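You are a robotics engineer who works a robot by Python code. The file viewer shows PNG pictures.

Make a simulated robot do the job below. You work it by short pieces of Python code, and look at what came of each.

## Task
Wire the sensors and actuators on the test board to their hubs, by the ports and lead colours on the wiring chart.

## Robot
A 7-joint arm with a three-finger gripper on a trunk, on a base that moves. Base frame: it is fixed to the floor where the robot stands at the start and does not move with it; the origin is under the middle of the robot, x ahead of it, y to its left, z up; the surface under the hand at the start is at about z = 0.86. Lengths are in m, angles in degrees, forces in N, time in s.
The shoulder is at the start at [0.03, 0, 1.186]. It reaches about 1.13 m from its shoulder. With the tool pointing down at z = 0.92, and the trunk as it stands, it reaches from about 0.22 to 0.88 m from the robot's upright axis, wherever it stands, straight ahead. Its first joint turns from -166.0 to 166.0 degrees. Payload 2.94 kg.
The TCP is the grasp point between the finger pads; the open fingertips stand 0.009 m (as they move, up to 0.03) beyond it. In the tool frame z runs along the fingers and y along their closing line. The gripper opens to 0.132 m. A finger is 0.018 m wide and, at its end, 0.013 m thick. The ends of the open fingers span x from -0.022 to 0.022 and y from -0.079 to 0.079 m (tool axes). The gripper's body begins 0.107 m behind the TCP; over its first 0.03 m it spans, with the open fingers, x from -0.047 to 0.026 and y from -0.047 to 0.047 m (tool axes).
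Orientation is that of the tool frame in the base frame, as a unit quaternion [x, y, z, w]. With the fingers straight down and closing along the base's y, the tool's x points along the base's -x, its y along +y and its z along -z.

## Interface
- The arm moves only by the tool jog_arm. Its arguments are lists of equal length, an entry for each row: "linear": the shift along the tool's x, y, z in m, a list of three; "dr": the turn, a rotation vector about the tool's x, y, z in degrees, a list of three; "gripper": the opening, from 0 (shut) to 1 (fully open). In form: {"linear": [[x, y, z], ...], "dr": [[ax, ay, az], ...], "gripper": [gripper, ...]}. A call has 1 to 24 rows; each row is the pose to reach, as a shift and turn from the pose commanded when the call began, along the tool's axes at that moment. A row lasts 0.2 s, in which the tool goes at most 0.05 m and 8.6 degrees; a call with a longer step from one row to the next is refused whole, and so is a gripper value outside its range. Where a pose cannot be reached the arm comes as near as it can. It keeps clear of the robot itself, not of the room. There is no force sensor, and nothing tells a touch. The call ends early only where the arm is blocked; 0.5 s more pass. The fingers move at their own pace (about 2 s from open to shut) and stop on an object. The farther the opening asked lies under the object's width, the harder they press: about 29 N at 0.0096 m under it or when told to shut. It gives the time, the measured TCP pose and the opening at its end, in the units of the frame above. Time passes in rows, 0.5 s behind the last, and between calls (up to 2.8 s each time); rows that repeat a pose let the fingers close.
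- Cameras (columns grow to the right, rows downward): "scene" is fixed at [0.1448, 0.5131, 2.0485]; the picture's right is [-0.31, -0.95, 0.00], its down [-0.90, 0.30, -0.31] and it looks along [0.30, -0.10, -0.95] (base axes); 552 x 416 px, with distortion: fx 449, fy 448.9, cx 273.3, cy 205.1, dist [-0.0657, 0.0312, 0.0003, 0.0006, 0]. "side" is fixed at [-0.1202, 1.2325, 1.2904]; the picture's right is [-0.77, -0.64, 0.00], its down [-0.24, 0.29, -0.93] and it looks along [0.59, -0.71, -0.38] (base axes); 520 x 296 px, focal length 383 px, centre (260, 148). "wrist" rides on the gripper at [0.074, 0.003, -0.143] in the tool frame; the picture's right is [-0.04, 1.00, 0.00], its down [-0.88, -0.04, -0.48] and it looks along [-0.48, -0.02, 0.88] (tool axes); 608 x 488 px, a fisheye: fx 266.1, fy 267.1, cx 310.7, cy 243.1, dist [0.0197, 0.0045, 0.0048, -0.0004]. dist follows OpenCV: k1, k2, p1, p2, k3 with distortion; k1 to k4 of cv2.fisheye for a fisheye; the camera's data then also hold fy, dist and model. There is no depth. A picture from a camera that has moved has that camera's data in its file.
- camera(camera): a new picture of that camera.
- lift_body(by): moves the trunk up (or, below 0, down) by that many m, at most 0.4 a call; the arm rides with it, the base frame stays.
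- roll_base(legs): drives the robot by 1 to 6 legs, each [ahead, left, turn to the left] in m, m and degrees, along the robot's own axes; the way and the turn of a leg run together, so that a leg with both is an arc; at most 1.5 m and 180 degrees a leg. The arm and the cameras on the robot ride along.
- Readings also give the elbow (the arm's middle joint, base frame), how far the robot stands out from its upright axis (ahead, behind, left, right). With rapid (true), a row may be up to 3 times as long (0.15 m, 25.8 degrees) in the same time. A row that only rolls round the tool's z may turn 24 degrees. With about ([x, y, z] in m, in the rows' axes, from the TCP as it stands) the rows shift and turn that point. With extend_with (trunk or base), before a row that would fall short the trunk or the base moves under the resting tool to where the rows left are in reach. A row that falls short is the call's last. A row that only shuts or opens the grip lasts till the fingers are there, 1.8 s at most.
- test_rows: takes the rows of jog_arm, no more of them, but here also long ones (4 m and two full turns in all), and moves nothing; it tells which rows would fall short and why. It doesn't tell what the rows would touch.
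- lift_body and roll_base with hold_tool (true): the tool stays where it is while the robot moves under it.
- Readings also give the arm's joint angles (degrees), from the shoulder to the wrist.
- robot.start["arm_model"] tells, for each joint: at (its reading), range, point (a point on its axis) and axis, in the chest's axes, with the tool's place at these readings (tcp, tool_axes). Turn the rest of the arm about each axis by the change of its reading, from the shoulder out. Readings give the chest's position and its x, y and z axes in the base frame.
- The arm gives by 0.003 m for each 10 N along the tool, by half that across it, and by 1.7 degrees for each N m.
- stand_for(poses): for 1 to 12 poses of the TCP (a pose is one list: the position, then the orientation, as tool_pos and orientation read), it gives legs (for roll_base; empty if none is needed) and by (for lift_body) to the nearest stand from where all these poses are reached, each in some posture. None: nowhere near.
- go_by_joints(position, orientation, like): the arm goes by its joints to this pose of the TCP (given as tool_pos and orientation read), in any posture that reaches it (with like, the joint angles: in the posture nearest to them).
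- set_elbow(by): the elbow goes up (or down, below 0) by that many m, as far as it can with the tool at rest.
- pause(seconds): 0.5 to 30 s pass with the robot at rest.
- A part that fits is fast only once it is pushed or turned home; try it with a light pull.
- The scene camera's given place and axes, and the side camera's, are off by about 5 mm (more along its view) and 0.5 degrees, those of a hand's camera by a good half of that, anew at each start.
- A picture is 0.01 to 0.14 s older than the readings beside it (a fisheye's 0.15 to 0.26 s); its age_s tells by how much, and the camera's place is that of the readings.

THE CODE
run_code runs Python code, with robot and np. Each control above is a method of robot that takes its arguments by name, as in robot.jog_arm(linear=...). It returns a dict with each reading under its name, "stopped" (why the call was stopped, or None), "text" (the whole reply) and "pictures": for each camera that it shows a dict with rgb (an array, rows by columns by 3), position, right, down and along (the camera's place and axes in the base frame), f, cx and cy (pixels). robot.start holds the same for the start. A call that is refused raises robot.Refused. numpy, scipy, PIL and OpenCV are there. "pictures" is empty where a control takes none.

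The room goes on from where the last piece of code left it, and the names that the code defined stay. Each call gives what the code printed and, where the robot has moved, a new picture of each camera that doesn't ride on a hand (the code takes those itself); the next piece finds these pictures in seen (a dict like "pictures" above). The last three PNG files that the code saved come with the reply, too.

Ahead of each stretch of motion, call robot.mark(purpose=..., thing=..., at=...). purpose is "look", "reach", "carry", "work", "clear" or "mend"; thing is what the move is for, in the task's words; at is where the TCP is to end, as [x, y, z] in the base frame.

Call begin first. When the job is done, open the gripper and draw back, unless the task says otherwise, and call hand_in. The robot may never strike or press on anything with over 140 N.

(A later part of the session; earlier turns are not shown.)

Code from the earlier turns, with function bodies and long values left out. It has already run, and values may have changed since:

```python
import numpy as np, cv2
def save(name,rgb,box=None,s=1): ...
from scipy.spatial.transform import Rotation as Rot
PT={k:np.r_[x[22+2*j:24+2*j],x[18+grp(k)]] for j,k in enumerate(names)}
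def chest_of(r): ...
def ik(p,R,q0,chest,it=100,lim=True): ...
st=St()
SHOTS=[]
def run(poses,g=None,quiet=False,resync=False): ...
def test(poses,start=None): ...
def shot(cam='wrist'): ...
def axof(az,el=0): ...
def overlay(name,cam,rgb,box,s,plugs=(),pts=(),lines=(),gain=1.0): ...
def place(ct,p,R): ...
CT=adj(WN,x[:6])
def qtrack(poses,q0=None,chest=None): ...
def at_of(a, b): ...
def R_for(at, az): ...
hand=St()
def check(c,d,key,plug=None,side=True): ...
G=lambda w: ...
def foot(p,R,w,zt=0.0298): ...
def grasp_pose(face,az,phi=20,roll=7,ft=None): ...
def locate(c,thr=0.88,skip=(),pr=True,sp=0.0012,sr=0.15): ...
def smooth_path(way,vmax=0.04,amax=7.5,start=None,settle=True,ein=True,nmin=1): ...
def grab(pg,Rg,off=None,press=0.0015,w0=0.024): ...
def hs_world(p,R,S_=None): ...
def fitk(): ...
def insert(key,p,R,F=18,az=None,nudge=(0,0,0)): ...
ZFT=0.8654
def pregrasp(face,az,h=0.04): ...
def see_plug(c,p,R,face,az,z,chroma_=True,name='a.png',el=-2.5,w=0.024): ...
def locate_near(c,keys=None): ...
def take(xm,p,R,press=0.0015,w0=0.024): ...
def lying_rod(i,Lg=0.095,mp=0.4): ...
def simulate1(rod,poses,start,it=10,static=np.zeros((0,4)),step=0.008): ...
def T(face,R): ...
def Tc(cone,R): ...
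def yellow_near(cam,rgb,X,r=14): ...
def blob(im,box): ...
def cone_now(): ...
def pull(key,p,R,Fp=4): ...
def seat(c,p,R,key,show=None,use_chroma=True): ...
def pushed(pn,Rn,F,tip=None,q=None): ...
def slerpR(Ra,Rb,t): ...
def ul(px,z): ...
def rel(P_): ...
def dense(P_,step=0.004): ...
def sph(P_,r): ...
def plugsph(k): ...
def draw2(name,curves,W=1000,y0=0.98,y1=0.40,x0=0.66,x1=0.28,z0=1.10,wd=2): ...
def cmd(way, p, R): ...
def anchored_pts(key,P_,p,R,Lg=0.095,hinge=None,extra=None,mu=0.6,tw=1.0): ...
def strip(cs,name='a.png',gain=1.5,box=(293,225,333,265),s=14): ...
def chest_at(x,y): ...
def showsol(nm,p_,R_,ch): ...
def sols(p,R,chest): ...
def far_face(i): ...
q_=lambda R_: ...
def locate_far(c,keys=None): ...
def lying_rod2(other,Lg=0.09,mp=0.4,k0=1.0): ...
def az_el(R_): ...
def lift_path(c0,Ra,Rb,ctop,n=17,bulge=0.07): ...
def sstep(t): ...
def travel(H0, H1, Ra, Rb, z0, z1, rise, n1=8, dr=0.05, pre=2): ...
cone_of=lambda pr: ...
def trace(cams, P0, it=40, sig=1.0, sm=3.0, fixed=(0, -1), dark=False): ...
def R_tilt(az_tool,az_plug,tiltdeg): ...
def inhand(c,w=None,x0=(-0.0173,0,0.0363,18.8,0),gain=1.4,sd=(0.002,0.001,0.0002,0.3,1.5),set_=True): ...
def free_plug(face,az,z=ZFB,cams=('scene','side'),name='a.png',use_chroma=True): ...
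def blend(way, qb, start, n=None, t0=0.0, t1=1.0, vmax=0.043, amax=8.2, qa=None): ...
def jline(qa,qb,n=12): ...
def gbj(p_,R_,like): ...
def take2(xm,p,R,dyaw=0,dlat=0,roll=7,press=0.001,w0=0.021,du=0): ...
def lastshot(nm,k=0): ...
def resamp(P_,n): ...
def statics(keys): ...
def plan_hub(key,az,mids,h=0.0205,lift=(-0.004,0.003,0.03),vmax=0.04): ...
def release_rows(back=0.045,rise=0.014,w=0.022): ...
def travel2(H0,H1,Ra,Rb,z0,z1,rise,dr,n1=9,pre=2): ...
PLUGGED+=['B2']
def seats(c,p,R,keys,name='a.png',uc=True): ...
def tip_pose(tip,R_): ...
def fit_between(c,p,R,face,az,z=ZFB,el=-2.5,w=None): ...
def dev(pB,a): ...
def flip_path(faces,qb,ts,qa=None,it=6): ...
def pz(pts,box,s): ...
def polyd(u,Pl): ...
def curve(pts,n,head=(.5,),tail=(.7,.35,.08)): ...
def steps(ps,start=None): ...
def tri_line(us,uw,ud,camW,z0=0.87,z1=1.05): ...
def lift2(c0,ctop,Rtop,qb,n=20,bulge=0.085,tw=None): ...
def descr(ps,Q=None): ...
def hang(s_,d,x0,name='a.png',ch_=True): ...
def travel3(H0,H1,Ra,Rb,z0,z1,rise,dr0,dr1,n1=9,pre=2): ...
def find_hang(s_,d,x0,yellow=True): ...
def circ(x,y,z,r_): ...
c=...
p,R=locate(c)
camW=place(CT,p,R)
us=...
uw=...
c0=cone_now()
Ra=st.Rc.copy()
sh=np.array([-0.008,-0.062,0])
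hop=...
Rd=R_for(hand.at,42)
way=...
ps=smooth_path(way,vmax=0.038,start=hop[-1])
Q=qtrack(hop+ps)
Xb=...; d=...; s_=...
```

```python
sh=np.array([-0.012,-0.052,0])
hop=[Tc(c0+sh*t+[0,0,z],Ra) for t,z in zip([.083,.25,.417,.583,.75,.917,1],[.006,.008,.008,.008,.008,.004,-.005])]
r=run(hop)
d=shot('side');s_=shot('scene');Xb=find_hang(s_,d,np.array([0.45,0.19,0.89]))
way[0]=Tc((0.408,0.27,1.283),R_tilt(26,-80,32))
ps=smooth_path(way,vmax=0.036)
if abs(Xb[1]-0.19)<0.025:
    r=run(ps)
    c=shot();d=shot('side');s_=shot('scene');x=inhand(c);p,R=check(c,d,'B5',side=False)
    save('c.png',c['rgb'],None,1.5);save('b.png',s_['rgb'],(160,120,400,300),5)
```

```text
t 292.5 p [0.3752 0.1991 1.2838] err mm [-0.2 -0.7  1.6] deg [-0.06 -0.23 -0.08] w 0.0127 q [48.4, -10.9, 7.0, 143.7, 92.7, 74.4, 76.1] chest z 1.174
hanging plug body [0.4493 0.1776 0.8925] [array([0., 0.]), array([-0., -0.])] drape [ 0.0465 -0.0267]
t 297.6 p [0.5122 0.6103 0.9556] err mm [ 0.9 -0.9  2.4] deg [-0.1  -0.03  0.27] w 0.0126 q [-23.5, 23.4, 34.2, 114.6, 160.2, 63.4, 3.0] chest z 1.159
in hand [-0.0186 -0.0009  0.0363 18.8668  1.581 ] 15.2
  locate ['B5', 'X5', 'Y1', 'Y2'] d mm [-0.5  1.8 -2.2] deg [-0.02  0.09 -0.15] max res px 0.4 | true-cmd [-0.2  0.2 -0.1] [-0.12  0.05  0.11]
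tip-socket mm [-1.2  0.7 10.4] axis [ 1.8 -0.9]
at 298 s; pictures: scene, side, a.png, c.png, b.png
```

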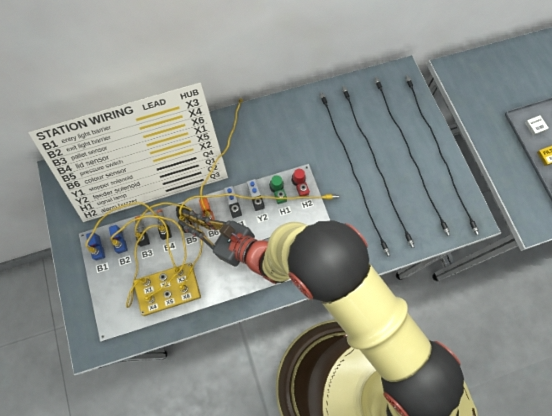

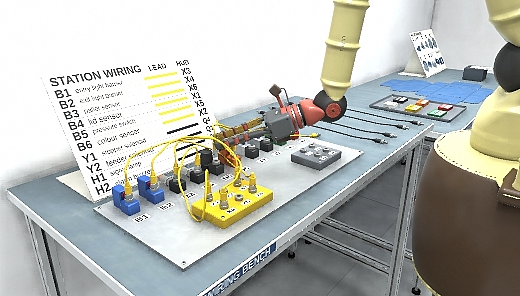

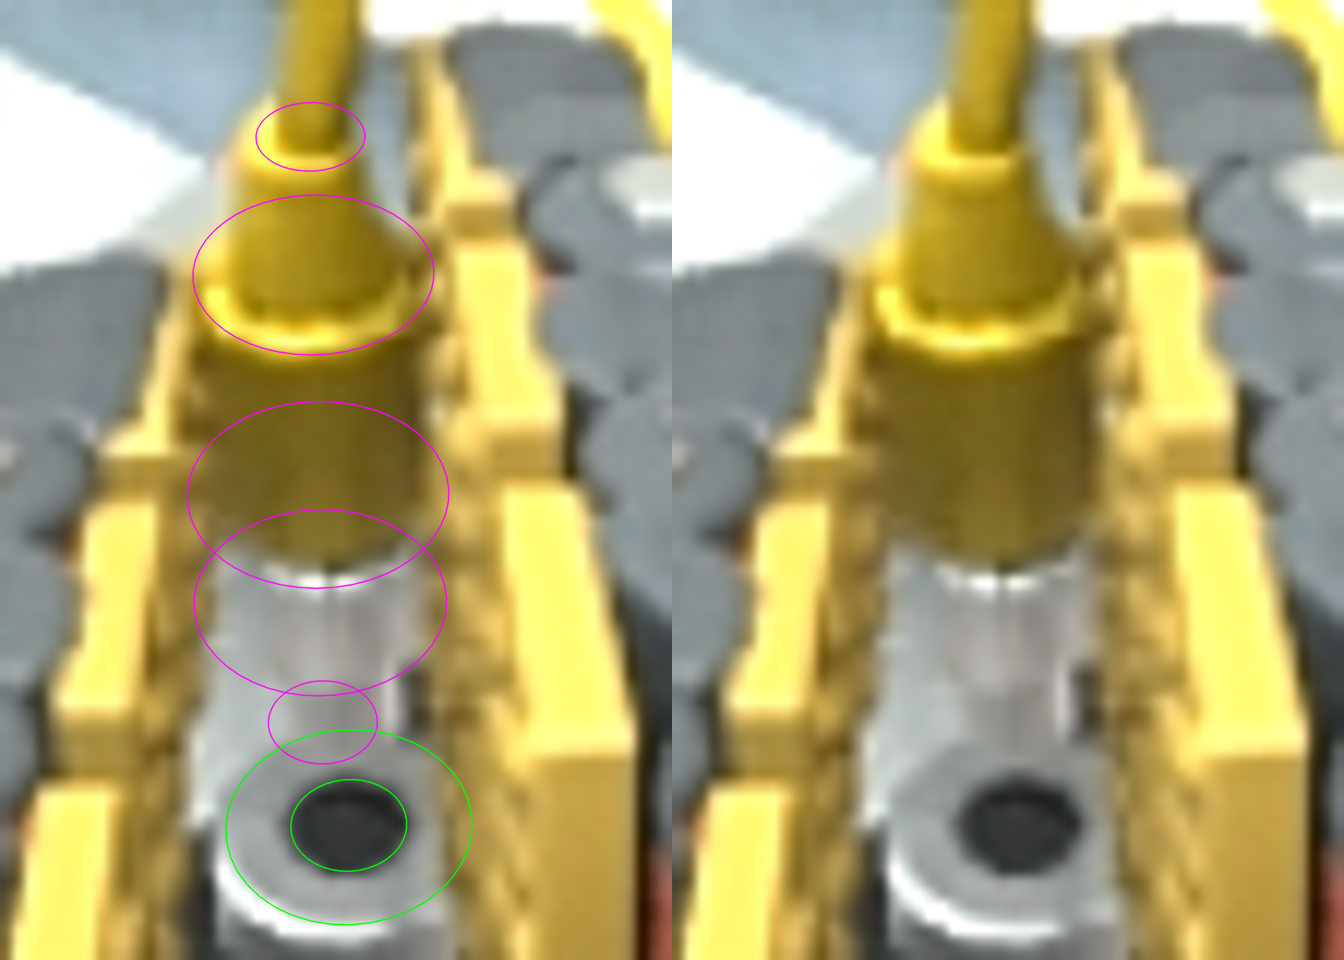

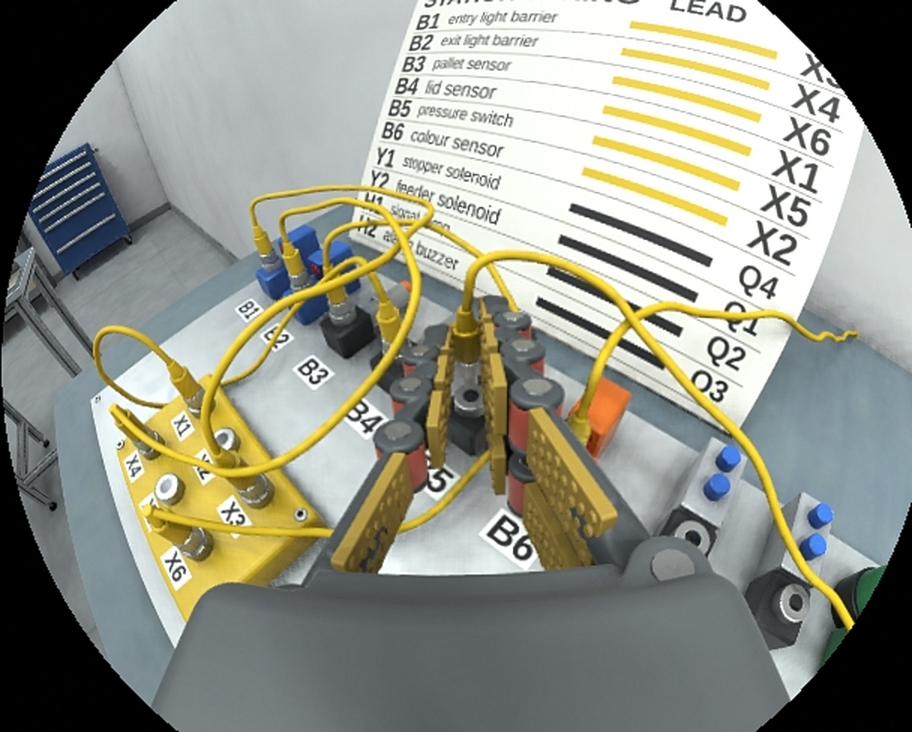

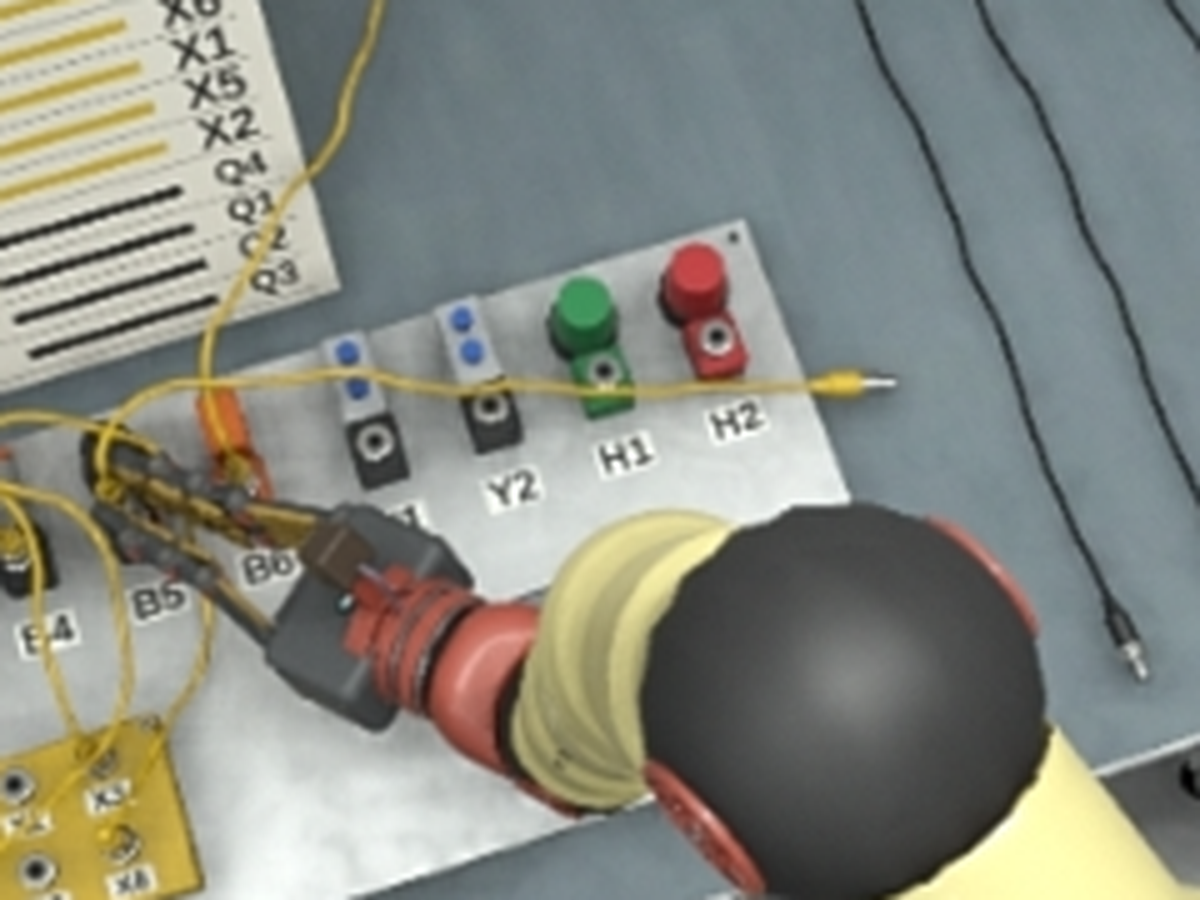

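```python
hand.ft=np.array([-0.0186,-0.0004,0.0363]);hand.at=at_of(18.9,-0.1)
Pn,Rn=T(PT['B5'],R_for(hand.at,42));H=hs_world(Pn,Rn)
def clr(H,key):
    z=np.clip(H[:,2],PT[key][2]-0.009,PT[key][2]+0.0375);d=np.sqrt(((H[:,:2]-PT[key][:2])**2).sum(1)+(H[:,2]-z)**2)-H[:,3]-0.0075;k=d.argmin();return round(d[k]*1e3,1),np.round(H[k],3)
print(clr(H,'B6'));print(Rn.T@(PT['B6']+[0,0,0.03]-Pn))
print(np.round((Rn.T@(H[:,:3]-Pn).T).T[:40],3),H[:40,3])
```

```text
(np.float64(12.1), array([0.523, 0.595, 0.914, 0.008]))
[-0.0035  0.0457 -0.0126]
[[-0.003 -0.013  0.023]
 [ 0.003 -0.013  0.023]
 [-0.003 -0.013  0.015]
 [ 0.003 -0.013  0.015]
 [-0.003 -0.013  0.007]
 [ 0.003 -0.013  0.008]
 [-0.003 -0.013 -0.   ]
 [ 0.003 -0.013  0.   ]
 [-0.003 -0.013 -0.008]
 [ 0.003 -0.013 -0.007]
 [-0.003 -0.013 -0.015]
 [ 0.003 -0.013 -0.015]
 [-0.003 -0.013 -0.023]
 [ 0.003 -0.013 -0.022]
 [-0.003 -0.013 -0.03 ]
 [ 0.003 -0.013 -0.03 ]
 [-0.003 -0.013 -0.037]
 [ 0.003 -0.013 -0.037]
 [-0.003 -0.013 -0.045]
 [ 0.003 -0.013 -0.045]
 [-0.002 -0.02   0.003]
 [ 0.002 -0.02   0.003]
 [-0.002 -0.02  -0.024]
 [ 0.002 -0.02  -0.024]
 [-0.002 -0.02  -0.05 ]
 [ 0.002 -0.02  -0.05 ]
 [-0.    -0.021 -0.056]
 [-0.    -0.023 -0.065]
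 [ 0.    -0.025 -0.074]
 [ 0.    -0.027 -0.083]
 [ 0.    -0.029 -0.092]
 [ 0.    -0.031 -0.101]
 [ 0.    -0.033 -0.11 ]
 [-0.016  0.013  0.022]
 [-0.01   0.013  0.022]
 [-0.016  0.013  0.015]
 [-0.01   0.013  0.015]
 [-0.016  0.013  0.007]
 [-0.01   0.013  0.008]
 [-0.016  0.013 -0.   ]] [0.0068 0.0068 0.0068 0.0068 0.0068 0.0068 0.0068 0.0068 0.0068 0.0068 0.0068 0.0068 0.0068 0.0068 0.0068 0.0068 0.0068 0.0068 0.0068 0.0068 0.0085 0.0085
 0.0085 0.0085 0.0085 0.0085 0.0095 0.0095 0.0095 0.0095 0.0095 0.0095 0.0095 0.0068 0.0068 0.0068 0.0068 0.0068 0.0068 0.0068]
at 298 s; pictures: none, as the robot has not moved
```

```python
r=insert('B5',p,R,F=13,az=42)
cA=shot();d=shot('side');p,R=check(cA,d,'B5',side=False);save('c.png',cA['rgb'],None,1.5)
```

```text
t 299.7 p [0.5113 0.6105 0.9309] err mm [ 1.8  0.7 10.8] deg [ 0.92 -1.04  0.29] w 0.0126 q [-23.3, 26.9, 35.8, 112.0, 160.2, 66.4, 2.2] chest z 1.1602
tilt change [-2.6 -0.9]
  locate ['X5', 'Y1', 'Y2'] d mm [ 0.1  0.  -1. ] deg [ 0.08  0.01 -0.2 ] max res px 0.05 | true-cmd [ 0.9 -0.   9.7] [ 0.98 -1.15  0.18]
tip-socket mm [ -0.8  -1.1 -12.4] axis [-0.  -0.2]
at 300 s; pictures: scene, side, a.png, c.png
```

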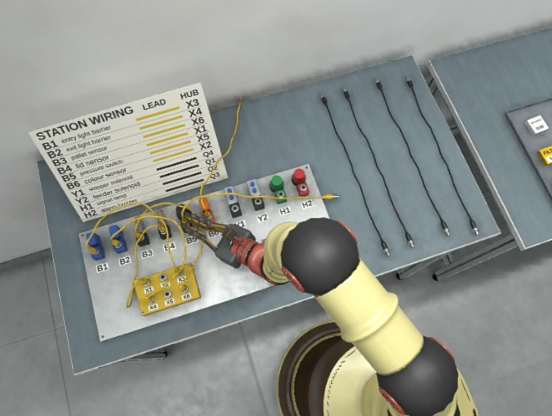

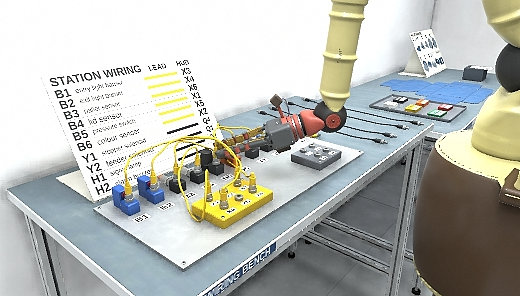

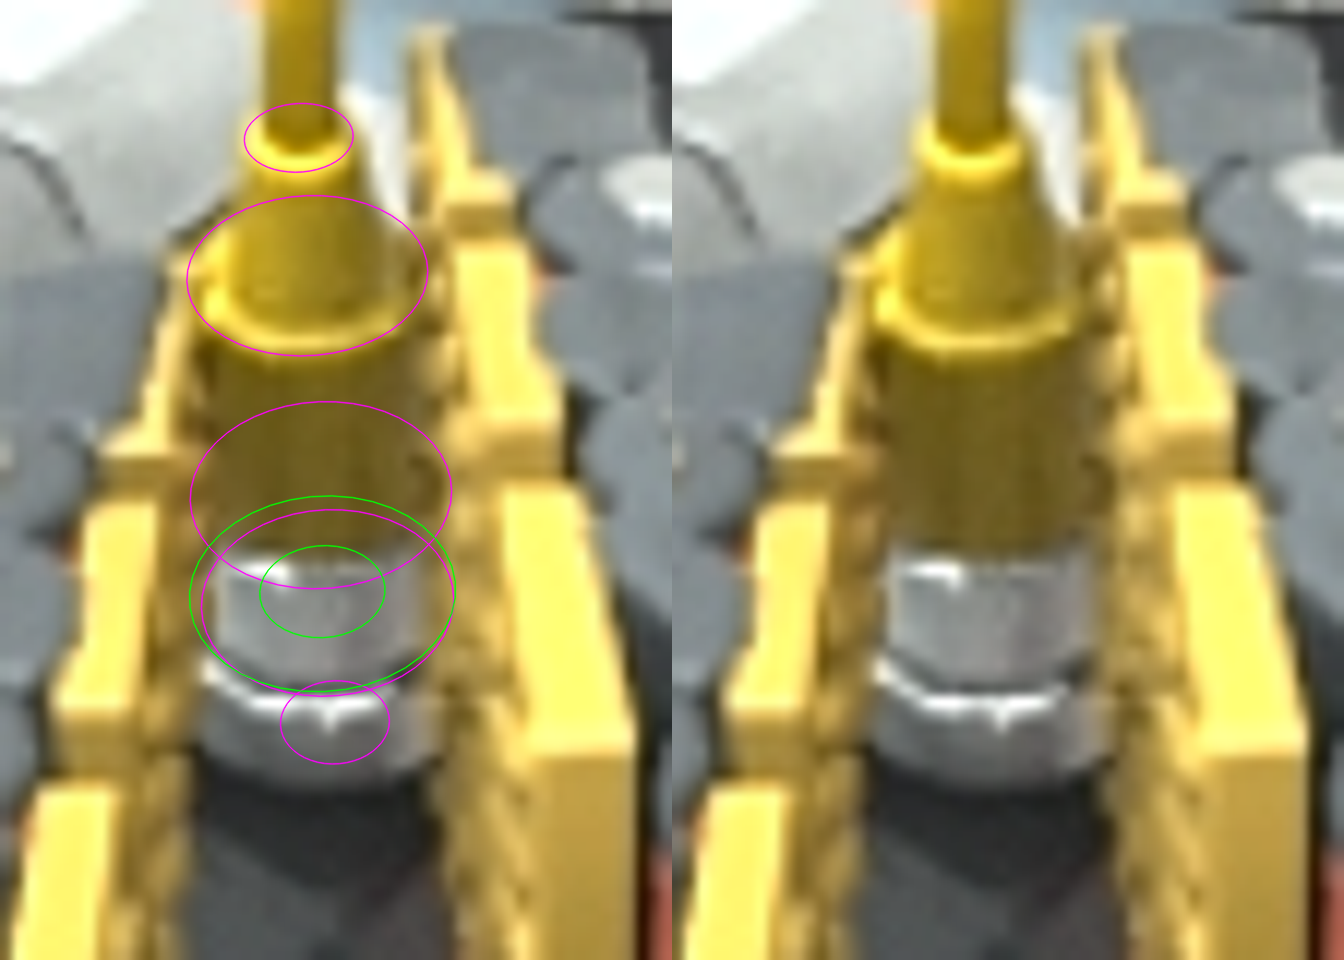

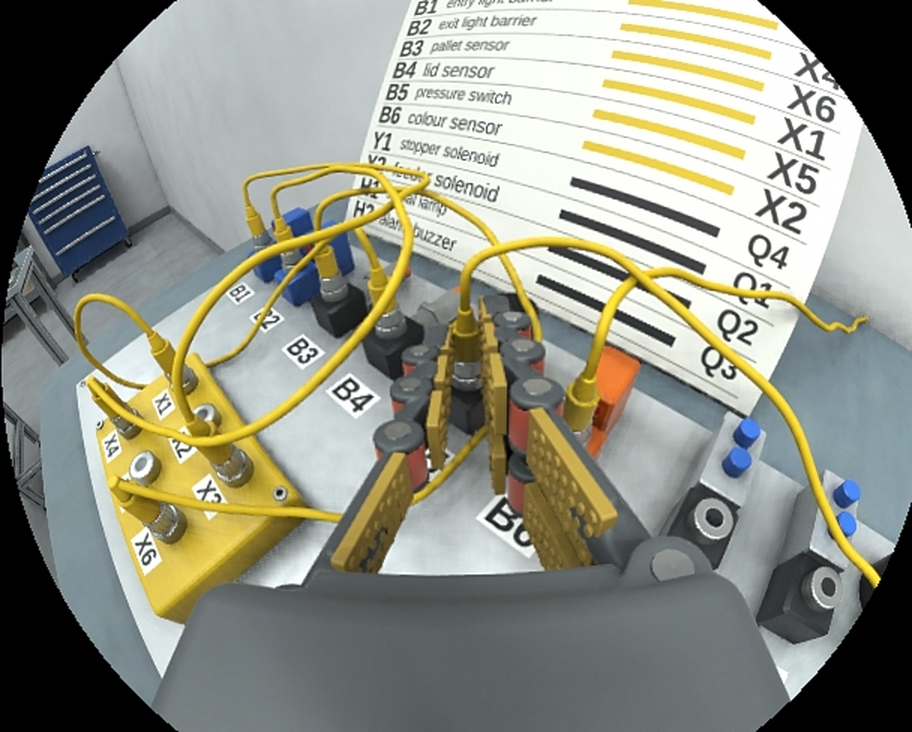

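```python
r=pull('B5',p,R,Fp=4)
c=shot();p,R=locate(c);strip([cA,c]);print((p+R@hand.ft-PT['B5'])*1e3)
cB5=c;camB5=place(CT,p,R)
s_=shot('scene');save('b.png',s_['rgb'],(160,80,360,240),6);save('c.png',c['rgb'],(290,130,608,420),3.5)
```

```text
t 300.7 p [0.5112 0.6105 0.9309] err mm [-0.6 -0.1 -1.9] deg [-0.07  0.33  0.16] w 0.0126 q [-23.4, 26.3, 36.1, 112.5, 160.6, 66.8, 2.0] chest z 1.1608
tilt change [0.4 0.9]
  locate ['X5', 'Y1', 'Y2'] d mm [ 0.1 -0.1  0.2] deg [-0.05 -0.    0.18] max res px 0.1 | true-cmd [-1.2 -0.7 -2.2] [-0.22  0.35  0.32]
[-0.7729 -1.0725  1.3949]
at 301 s; pictures: scene, side, a.png, b.png, c.png
```

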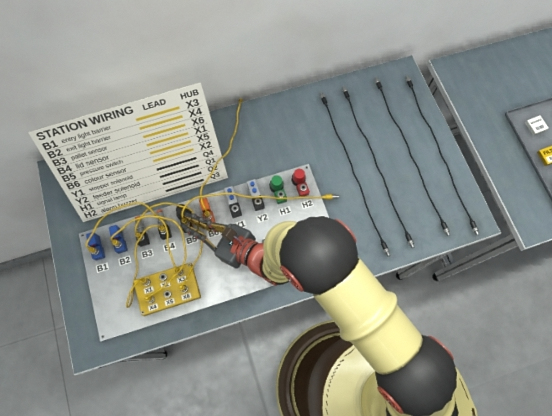

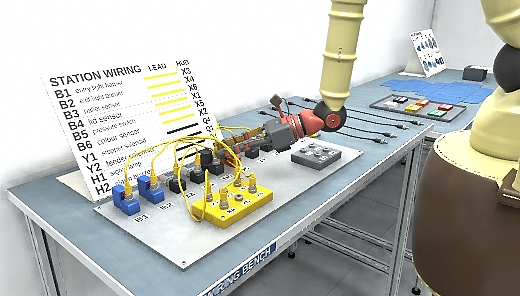

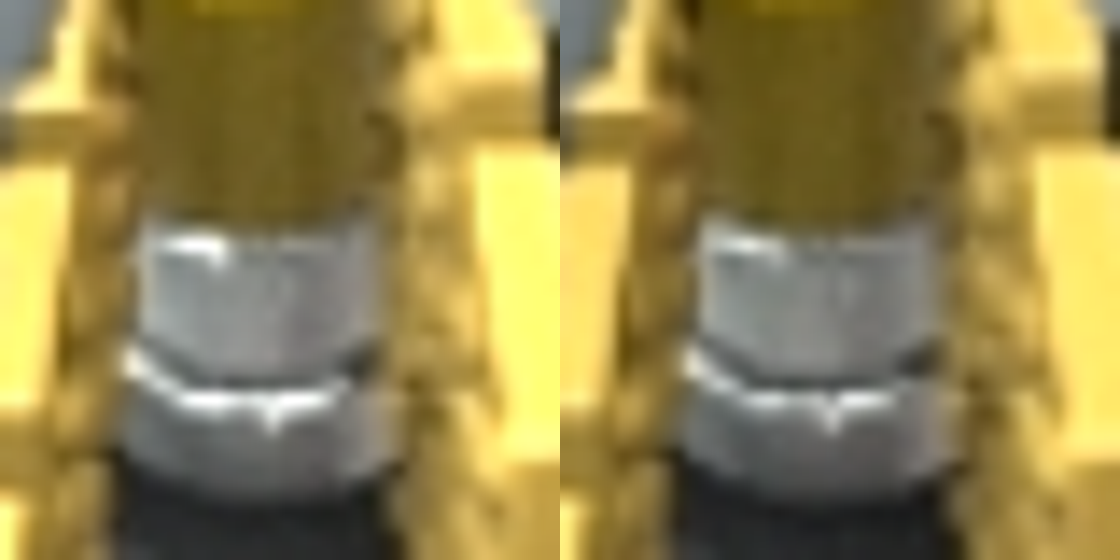

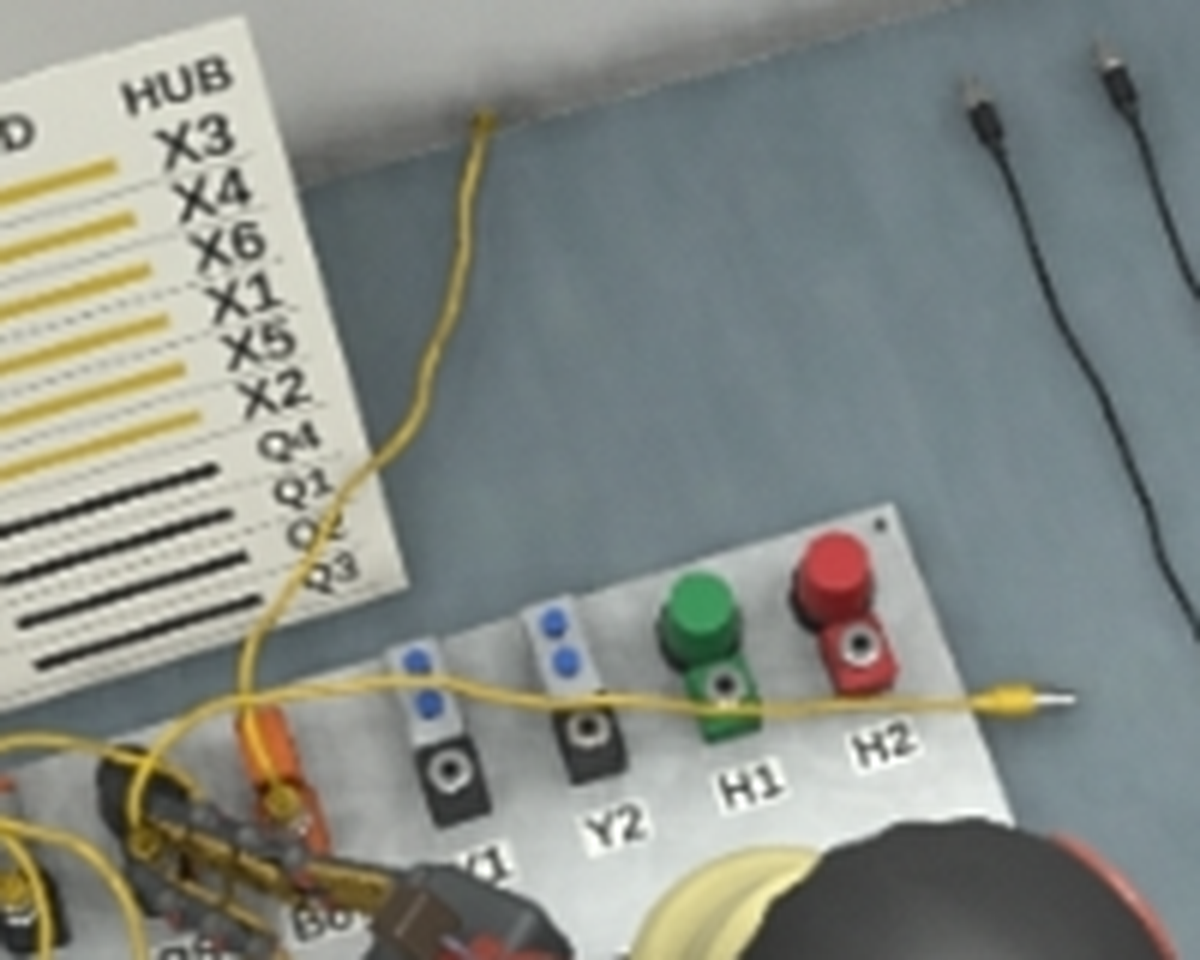

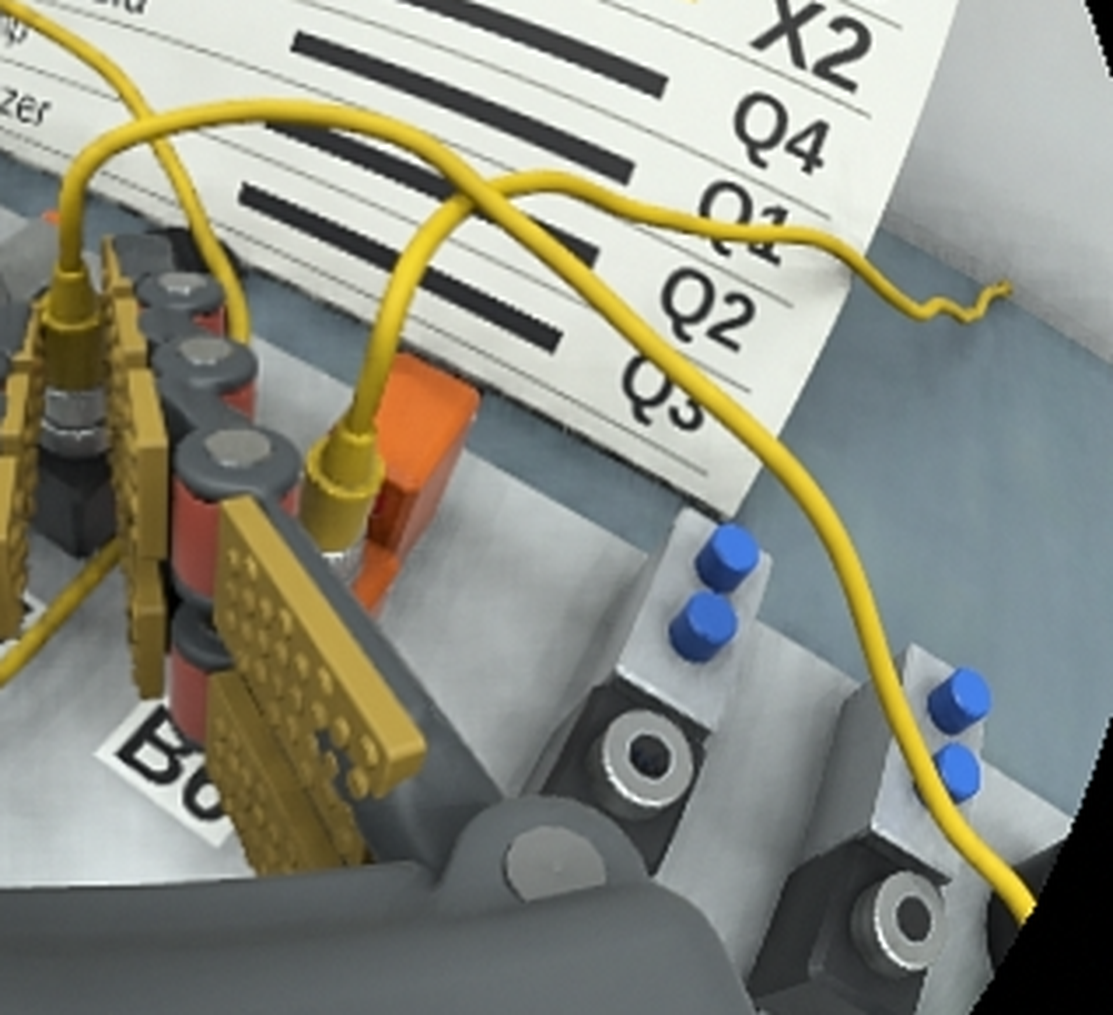

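```python
PLUGGED.append('B5')
us=pz([(283,800),(255,745),(245,680),(270,610),(330,520),(380,462),(415,420),(432,360),(455,300),(465,230),(470,170),(484,122)],(160,80,360,240),6)
uw=pz([(358,430),(380,340),(410,260),(460,205),(540,180),(640,212),(720,228),(820,238),(870,280),(915,312),(940,303),(965,316),(1000,288)],(290,130,608,420),3.5)
C6=tri_line(us,uw,None,camB5,z0=0.85)
Gc=np.array([0.833,0.400,0.868]);azG=168
def cable_pose(Gc,az,h=0.0):
    p_,R_=grasp_pose(np.r_[Gc[:2],ZFT]-axof(az)*0.021,az);return p_+[0,0,h],R_
pg,Rg=cable_pose(Gc,azG,0.045);pg=pg-Rg[:,2]*[1,1,0]*0.02
ch=chest_of(st.r);qb,e=ik(pg,Rg,[-8,50,10,50,0,40,0],ch);print(np.round(qb),e)
pre_,gs,w1=release_rows(0.04,0.02,0.021)
b1=smooth_path([w1],start=st.neutral,settle=False,vmax=0.03)
qa=qtrack(b1)[-1][:7]
fa=w1[0]+w1[1]@hand.ft;fb=pg+Rg@hand.ft
F_,t=curve([fa,(0.495,0.55,0.985),(0.56,0.44,1.03),(0.70,0.37,1.01),(0.80,0.385,0.955),fb],22,head=(.8,))
ps=flip_path(F_,qb,t,qa=qa);E=Rot.from_matrix(Rg@ps[-1][1].T).as_rotvec();print(np.degrees(E))
ps=[T(f,Rot.from_rotvec(E*tt).as_matrix()@x[1]) for f,x,tt in zip(F_,ps,t)]
allp=b1+ps;print(len(allp),steps(allp,st.neutral));descr(allp);print(test(allp))
print(np.round([x[0]+x[1]@[0.074,0,-0.143] for x in ps[::3]],3))
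```

```text
[0.526 0.566 0.942] 2.5
[0.547 0.57  0.96 ] 0.2
[0.578 0.567 0.959] 0.4
[0.61  0.548 0.949] 0.4
[0.646 0.512 0.941] 0.1
[0.673 0.482 0.928] 0.2
[0.695 0.461 0.915] 0.3
[0.726 0.444 0.906] 0.3
[0.758 0.424 0.898] 0.0
[0.799 0.407 0.886] 0.0
[0.845 0.393 0.862] 0.0
[0.873 0.378 0.857] 1.8
[-8. 51. 14. 55. -1. 39. 21.] 6.605950311508227e-07
[-0.0097  0.0724 -0.0001]
24 (np.float64(0.0289), np.float64(9.17))
[0.521 0.62  0.945] plug az -114 tilt   0 | fingers az   42 pitch  19 [-23.  25.  37. 114. 160.  67.   2.   0.]
[0.502 0.603 0.958] plug az -114 tilt   0 | fingers az   42 pitch  19 [-21.  22.  37. 118. 159.  69.   1.   0.]
[0.498 0.59  0.977] plug az -178 tilt   0 | fingers az   44 pitch  19 [-18.  20.  36. 120. 153.  68.   2.   0.]
[0.494 0.573 0.999] plug az  156 tilt   1 | fingers az   47 pitch  19 [-14.  17.  35. 122. 145.  66.   3.   0.]
[0.493 0.554 1.019] plug az  148 tilt   3 | fingers az   50 pitch  18 [ -9.  15.  33. 123. 137.  65.   4.   0.]
[0.497 0.533 1.036] plug az  144 tilt   5 | fingers az   52 pitch  19 [ -4.  13.  31. 123. 129.  63.   5.   0.]
[0.506 0.511 1.048] plug az  140 tilt   8 | fingers az   53 pitch  20 [ -0.  13.  29. 122. 121.  62.   5.   0.]
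[0.518 0.49  1.057] plug az  138 tilt  12 | fingers az   55 pitch  21 [  3.  14.  27. 120. 113.  60.   6.   0.]
[0.532 0.469 1.062] plug az  136 tilt  17 | fingers az   57 pitch  23 [  6.  15.  25. 117. 105.  59.   7.   0.]
[0.549 0.451 1.065] plug az  136 tilt  22 | fingers az   59 pitch  26 [  8.  16.  22. 114.  97.  57.   8.   0.]
[0.568 0.434 1.065] plug az  136 tilt  28 | fingers az   61 pitch  29 [  9.  18.  20. 110.  89.  55.   9.   0.]
[0.588 0.42  1.062] plug az  136 tilt  34 | fingers az   62 pitch  33 [ 10.  21.  18. 105.  81.  54.  10.   0.]
[0.61  0.408 1.057] plug az  137 tilt  41 | fingers az   64 pitch  38 [  9.  24.  15. 100.  73.  52.  11.   0.]
[0.633 0.398 1.049] plug az  139 tilt  47 | fingers az   64 pitch  43 [ 9. 27. 13. 95. 65. 50. 12.  0.]
[0.656 0.392 1.039] plug az  141 tilt  54 | fingers az   64 pitch  48 [ 7. 30. 11. 91. 57. 49. 13.  0.]
[0.68  0.389 1.026] plug az  144 tilt  60 | fingers az   62 pitch  53 [ 5. 34.  9. 86. 49. 47. 14.  0.]
[0.704 0.389 1.011] plug az  147 tilt  66 | fingers az   59 pitch  58 [ 3. 37.  8. 81. 41. 45. 15.  0.]
[0.727 0.392 0.995] plug az  150 tilt  72 | fingers az   54 pitch  62 [ 1. 41.  7. 77. 33. 44. 16.  0.]
[0.748 0.396 0.977] plug az  154 tilt  77 | fingers az   46 pitch  66 [-2. 44.  5. 73. 25. 42. 17.  0.]
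[0.769 0.4   0.957] plug az  158 tilt  82 | fingers az   35 pitch  69 [-4. 48.  5. 70. 17. 41. 19.  0.]
[0.789 0.401 0.935] plug az  163 tilt  87 | fingers az   21 pitch  70 [-6. 51.  4. 66.  9. 39. 20.  0.]
[0.803 0.402 0.92 ] plug az  166 tilt  90 | fingers az   12 pitch  69 [-7. 54.  4. 64.  3. 38. 21.  0.]
[0.809 0.402 0.912] plug az  168 tilt  91 | fingers az    7 pitch  69 [-8. 55.  4. 63.  0. 37. 21.  0.]
[0.811 0.402 0.91 ] plug az  168 tilt  91 | fingers az    7 pitch  69 [-8. 55.  4. 63. -1. 37. 21.  0.]
every row is in reach
[[0.398 0.492 1.084]
 [0.406 0.427 1.144]
 [0.446 0.367 1.178]
 [0.507 0.334 1.193]
 [0.575 0.334 1.185]
 [0.637 0.366 1.145]
 [0.684 0.401 1.077]
 [0.699 0.409 1.047]]
at 301 s; pictures: scene, side
```

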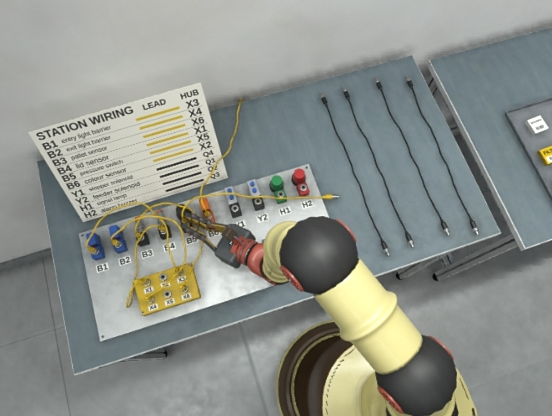

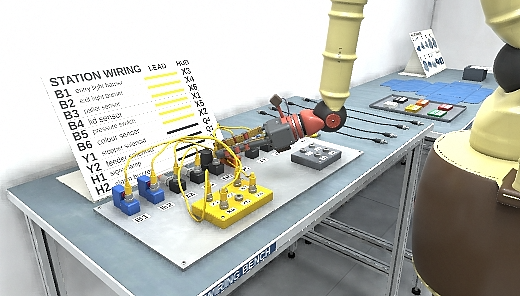

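```python
robot.mark(purpose='clear',thing='plug in B5',at=w1[0].tolist())
b1=smooth_path([w1],start=st.neutral,vmax=0.03)
r=run(pre_+b1,g=gs+[G(0.021)]*len(b1))
c=shot();p,R=locate(c);seats(c,p,R,['B5','B6','B4'],name='b.png')
ch=chest_of(st.r);qb,e=ik(pg,Rg,qb,ch)
F_,t=curve([st.pc+st.Rc@hand.ft,(0.492,0.55,0.985),(0.56,0.44,1.025),(0.70,0.375,1.005),(0.80,0.39,0.95),fb],24,head=(.6,),tail=(.7,.25))
ps=flip_path(F_,qb,t);E=Rot.from_matrix(Rg@ps[-1][1].T).as_rotvec()
ps=[T(f,Rot.from_rotvec(E*tt).as_matrix()@x[1]) for f,x,tt in zip(F_,ps,t)];print(steps(ps));tx=test(ps);print(tx)
if steps(ps)[1]<8.55 and 'every row' in tx:
    robot.mark(purpose='mend',thing='cable of the B6 lead, whose plug hangs over the table edge',at=cable_pose(Gc,azG)[0].tolist())
    r=run(ps,g=G(0.03))
    c=shot();p,R=locate(c);s_=shot('scene');save('c.png',c['rgb'],None,1.5)
    overlay('a.png',place(CT,p,R),c['rgb'],(230,130,390,290),6,lines=[C6,np.array([[.867,y,.857] for y in np.linspace(.3,.5,20)])]+foot(*cable_pose(Gc,azG),0.03))
```

```text
t 302.1 p [0.4827 0.5826 0.9513] err mm [ 1.3 -1.   1.4] deg [-0.32 -0.25 -0.27] w 0.0204 q [-21.6, 21.3, 37.3, 118.4, 159.5, 68.5, 0.9] chest z 1.1585
  locate ['Y1', 'Y2'] d mm [ 0.2 -0.1 -1.3] deg [0.04 0.01 0.02] max res px 0.06 | true-cmd [ 0.3 -1.2  0.1] [-0.3  -0.2  -0.15]
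B5 gap mm 0.13 rms 8.7
B6 gap mm 0.0 rms 29.0
B4 gap mm 1.57 rms 31.3
(np.float64(0.0252), np.float64(8.13))
every row is in reach
t 307.4 p [0.8192 0.3972 0.9403] err mm [ 1.5 -0.2  1.8] deg [ 0.14 -0.07  0.05] w 0.0296 q [-7.8, 52.7, 6.0, 62.5, -0.6, 37.0, 21.4] chest z 1.1605
  no sockets seen
at 307 s; pictures: scene, side, b.png, c.png, a.png
```

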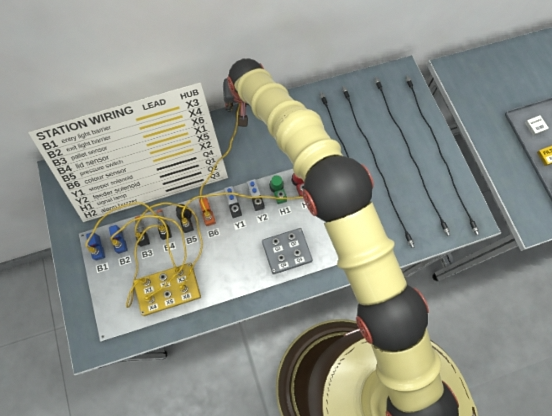

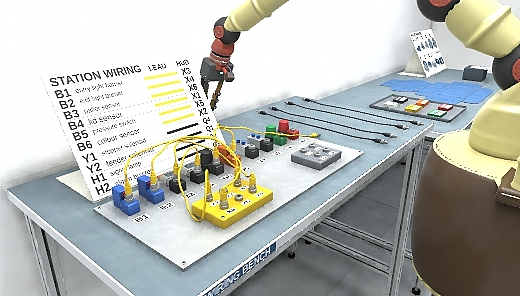

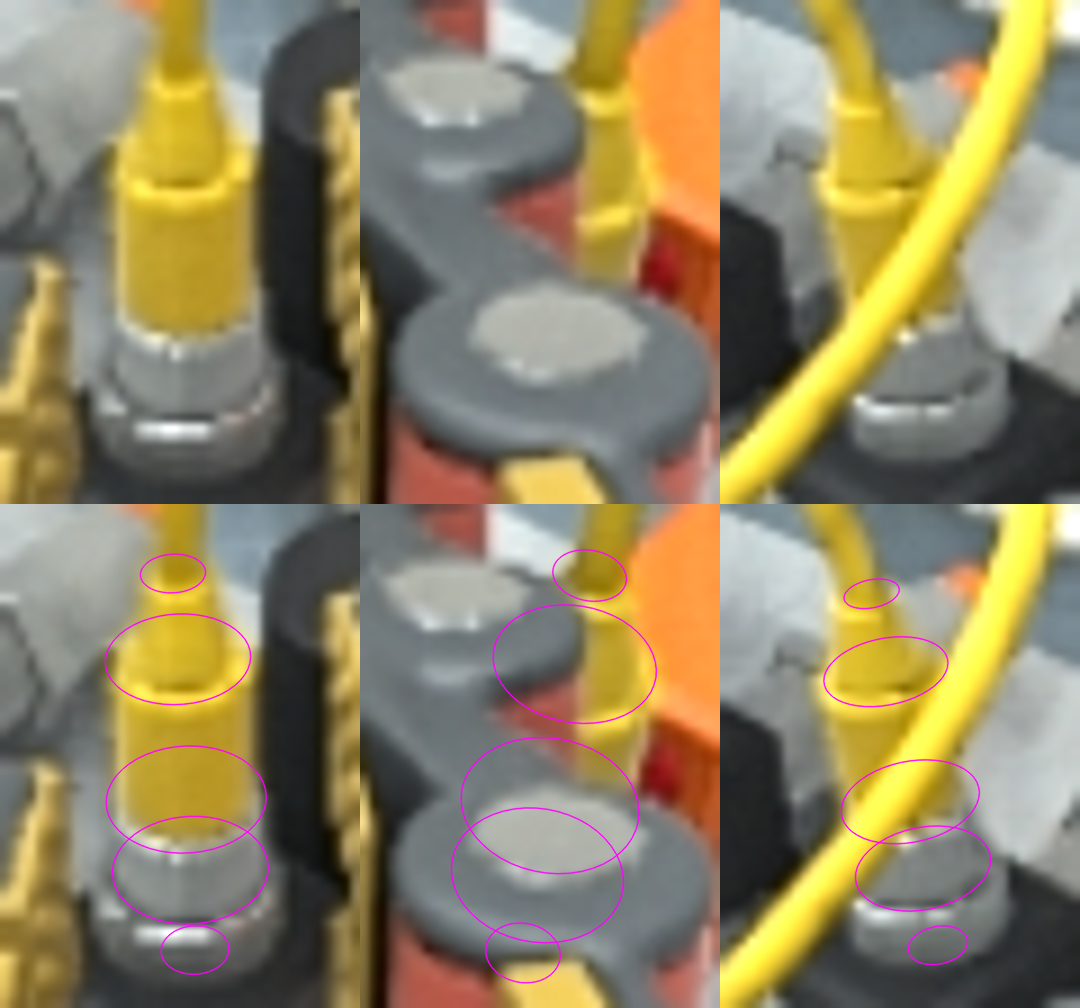

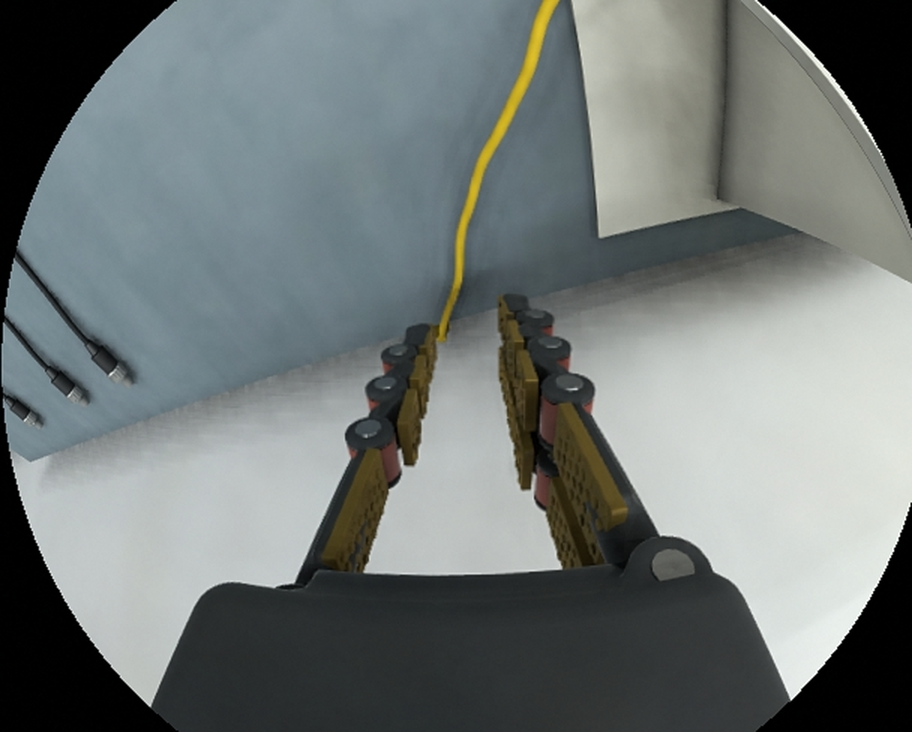

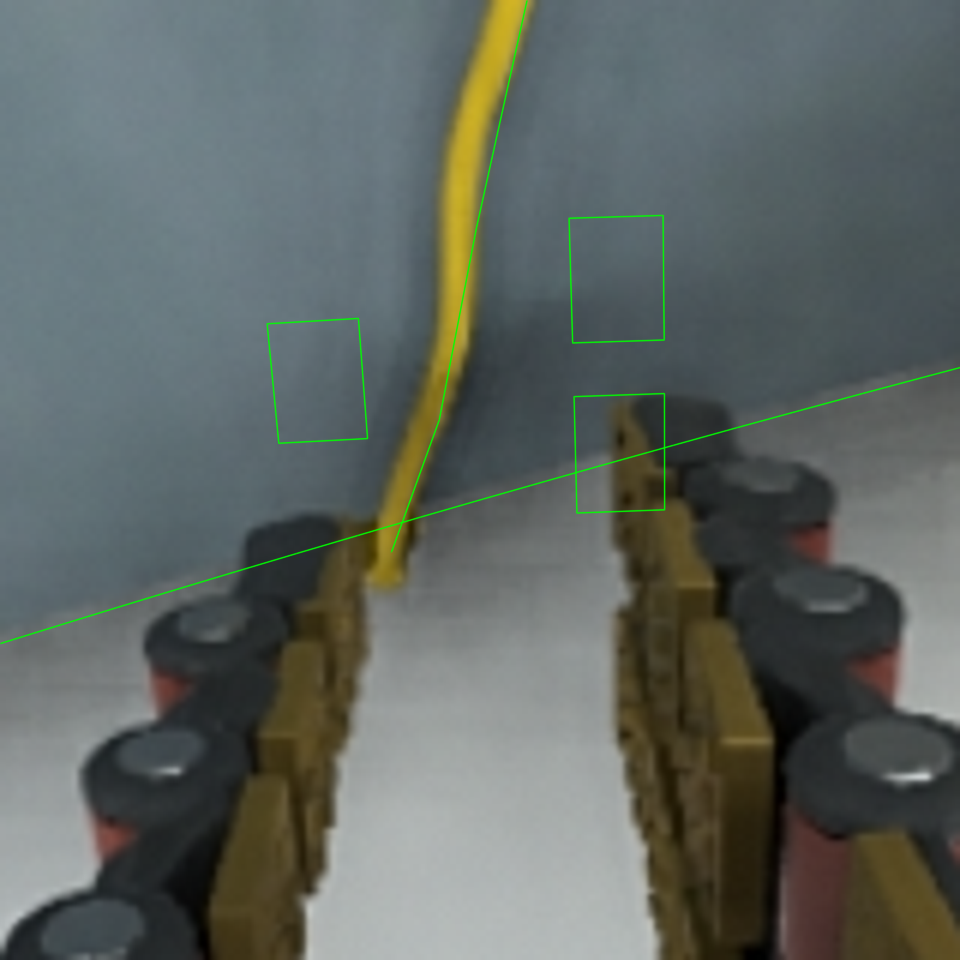

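```python
camP=place(CT,p,R);cP=c
uP=pz([(510,0),(470,120),(458,200),(460,300),(450,370),(420,445),(397,510),(386,575)],(230,130,390,290),6)
sOld=[x for x in SHOTS if x['name']=='scene'][-2]
us=pz([(455,300),(463,260),(465,230),(467,195),(470,170),(478,140),(484,118)],(160,80,360,240),6)
Ce=tri_line(us,uP,None,camP,z0=0.845,z1=0.92)
Ce2=tri_line(us,uw,None,camB5,z0=0.845,z1=0.92)
print('true-cmd',(p-st.pc)*1e3)
```

```text
[0.786 0.42  0.845] 5.9
[0.797 0.411 0.863] 0.0
[0.816 0.405 0.856] 0.0
[0.828 0.399 0.868] 0.0
[0.852 0.392 0.851] 0.0
[0.871 0.382 0.845] 0.3
[0.879 0.376 0.85 ] 0.0
[0.758 0.424 0.898] 0.0
[0.777 0.414 0.899] 0.0
[0.799 0.407 0.886] 0.0
[0.828 0.399 0.869] 0.0
[0.845 0.393 0.862] 0.0
[0.86  0.384 0.863] 0.6
[0.875 0.377 0.856] 1.7
true-cmd [ 0.2325 -1.0638  2.806 ]
at 307 s; pictures: none, as the robot has not moved
```

```python
Gc=np.array([0.835,0.397,0.866]);pg,Rg=cable_pose(Gc,166)
r=grab(pg,Rg@R.T@st.Rc,off=p-st.pc,press=-0.0015,w0=0.028)
c=shot();save('a.png',c['rgb'],(250,150,370,290),7)
```

```text
t 309.6 p [0.8271 0.3969 0.8938] err mm [0.6 0.3 1.6] deg [-0.2   0.2   0.16] w 0.0026 q [-8.0, 57.3, 6.5, 59.2, -2.4, 35.7, 24.7] chest z 1.1605
at 310 s; pictures: scene, side, a.png
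```

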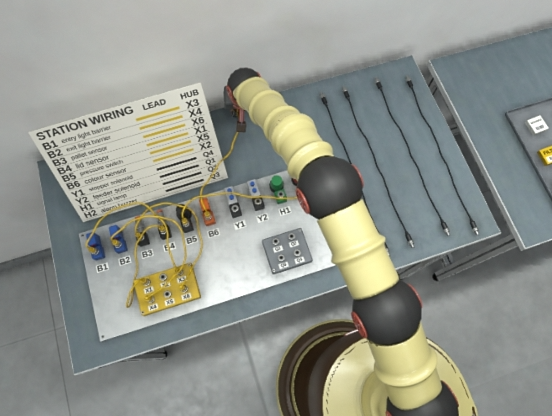

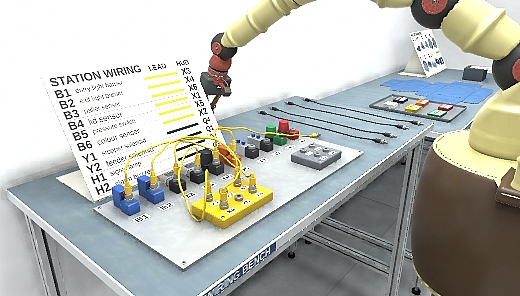

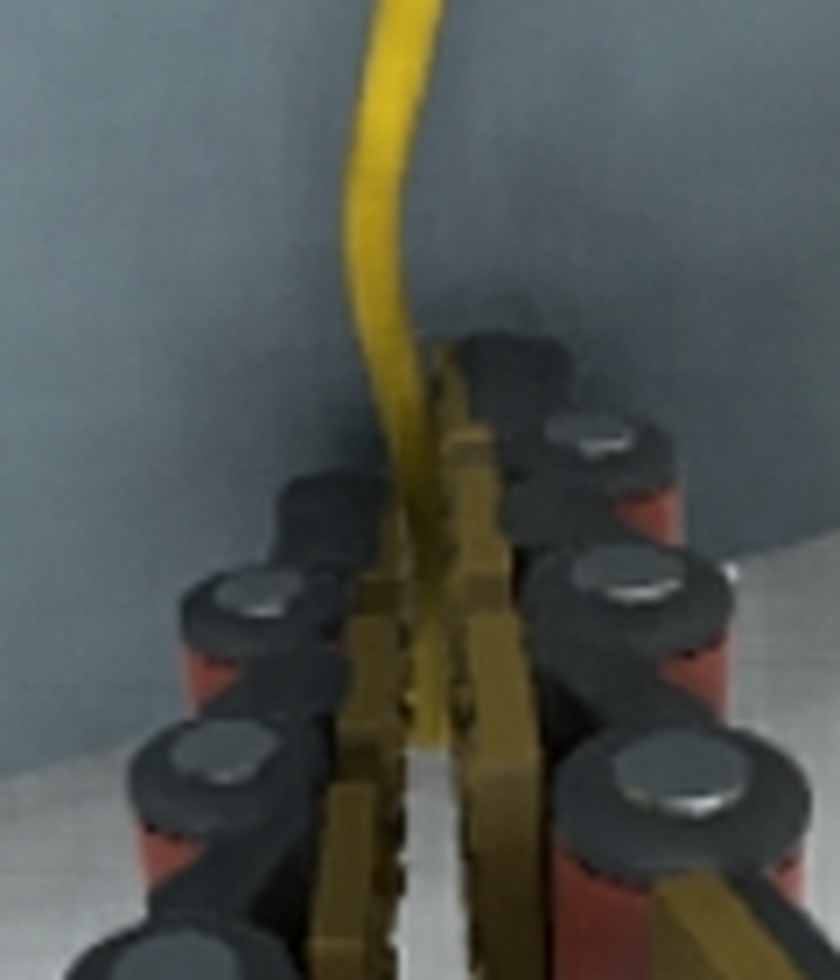

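```python
G0=Gc.copy();o_=st.pc-cable_pose(G0,166)[0];dR_=cable_pose(G0,166)[1].T@st.Rc
def cp(G_,az,h):
    p_,R_=cable_pose(np.array(G_),az,h);return p_+o_,R_@dR_
wa=[cp(G0+[0.001,0,0],166,0.055),cp((0.822,0.375,0),162,0.068),cp((0.772,0.303,0),146,0.066)]
wb=[cp((0.762,0.310,0),145,0.048),cp((0.735,0.329,0),145,0.018),cp((0.716,0.342,0),145,0.0)]
pa=smooth_path(wa,vmax=0.022,amax=6,settle=False);pb=smooth_path(wb,vmax=0.018,start=pa[-1]);ps=pa+pb
print(len(ps),steps(ps));tx=test(ps);print(tx)
robot.mark(purpose='mend',thing='free plug of the B6 lead, back onto the table',at=ps[-1][0].tolist())
if 'every row' in tx:
    r=run(ps)
    c=shot();s_=shot('scene');d=shot('side');save('a.png',c['rgb'],(250,150,370,290),7);save('b.png',s_['rgb'],(160,80,360,240),6);save('c.png',d['rgb'],(170,60,330,170),7)
```

```text
17 (np.float64(0.0198), np.float64(3.7))
every row is in reach
t 316.7 p [0.7072 0.3419 0.8949] err mm [-0.4 -2.7  2.7] deg [-0.09 -0.06  0.09] w 0.002 q [-7.8, 38.7, 17.4, 81.2, -21.2, 24.4, 61.9] chest z 1.1606
at 317 s; pictures: scene, side, a.png, b.png, c.png
```

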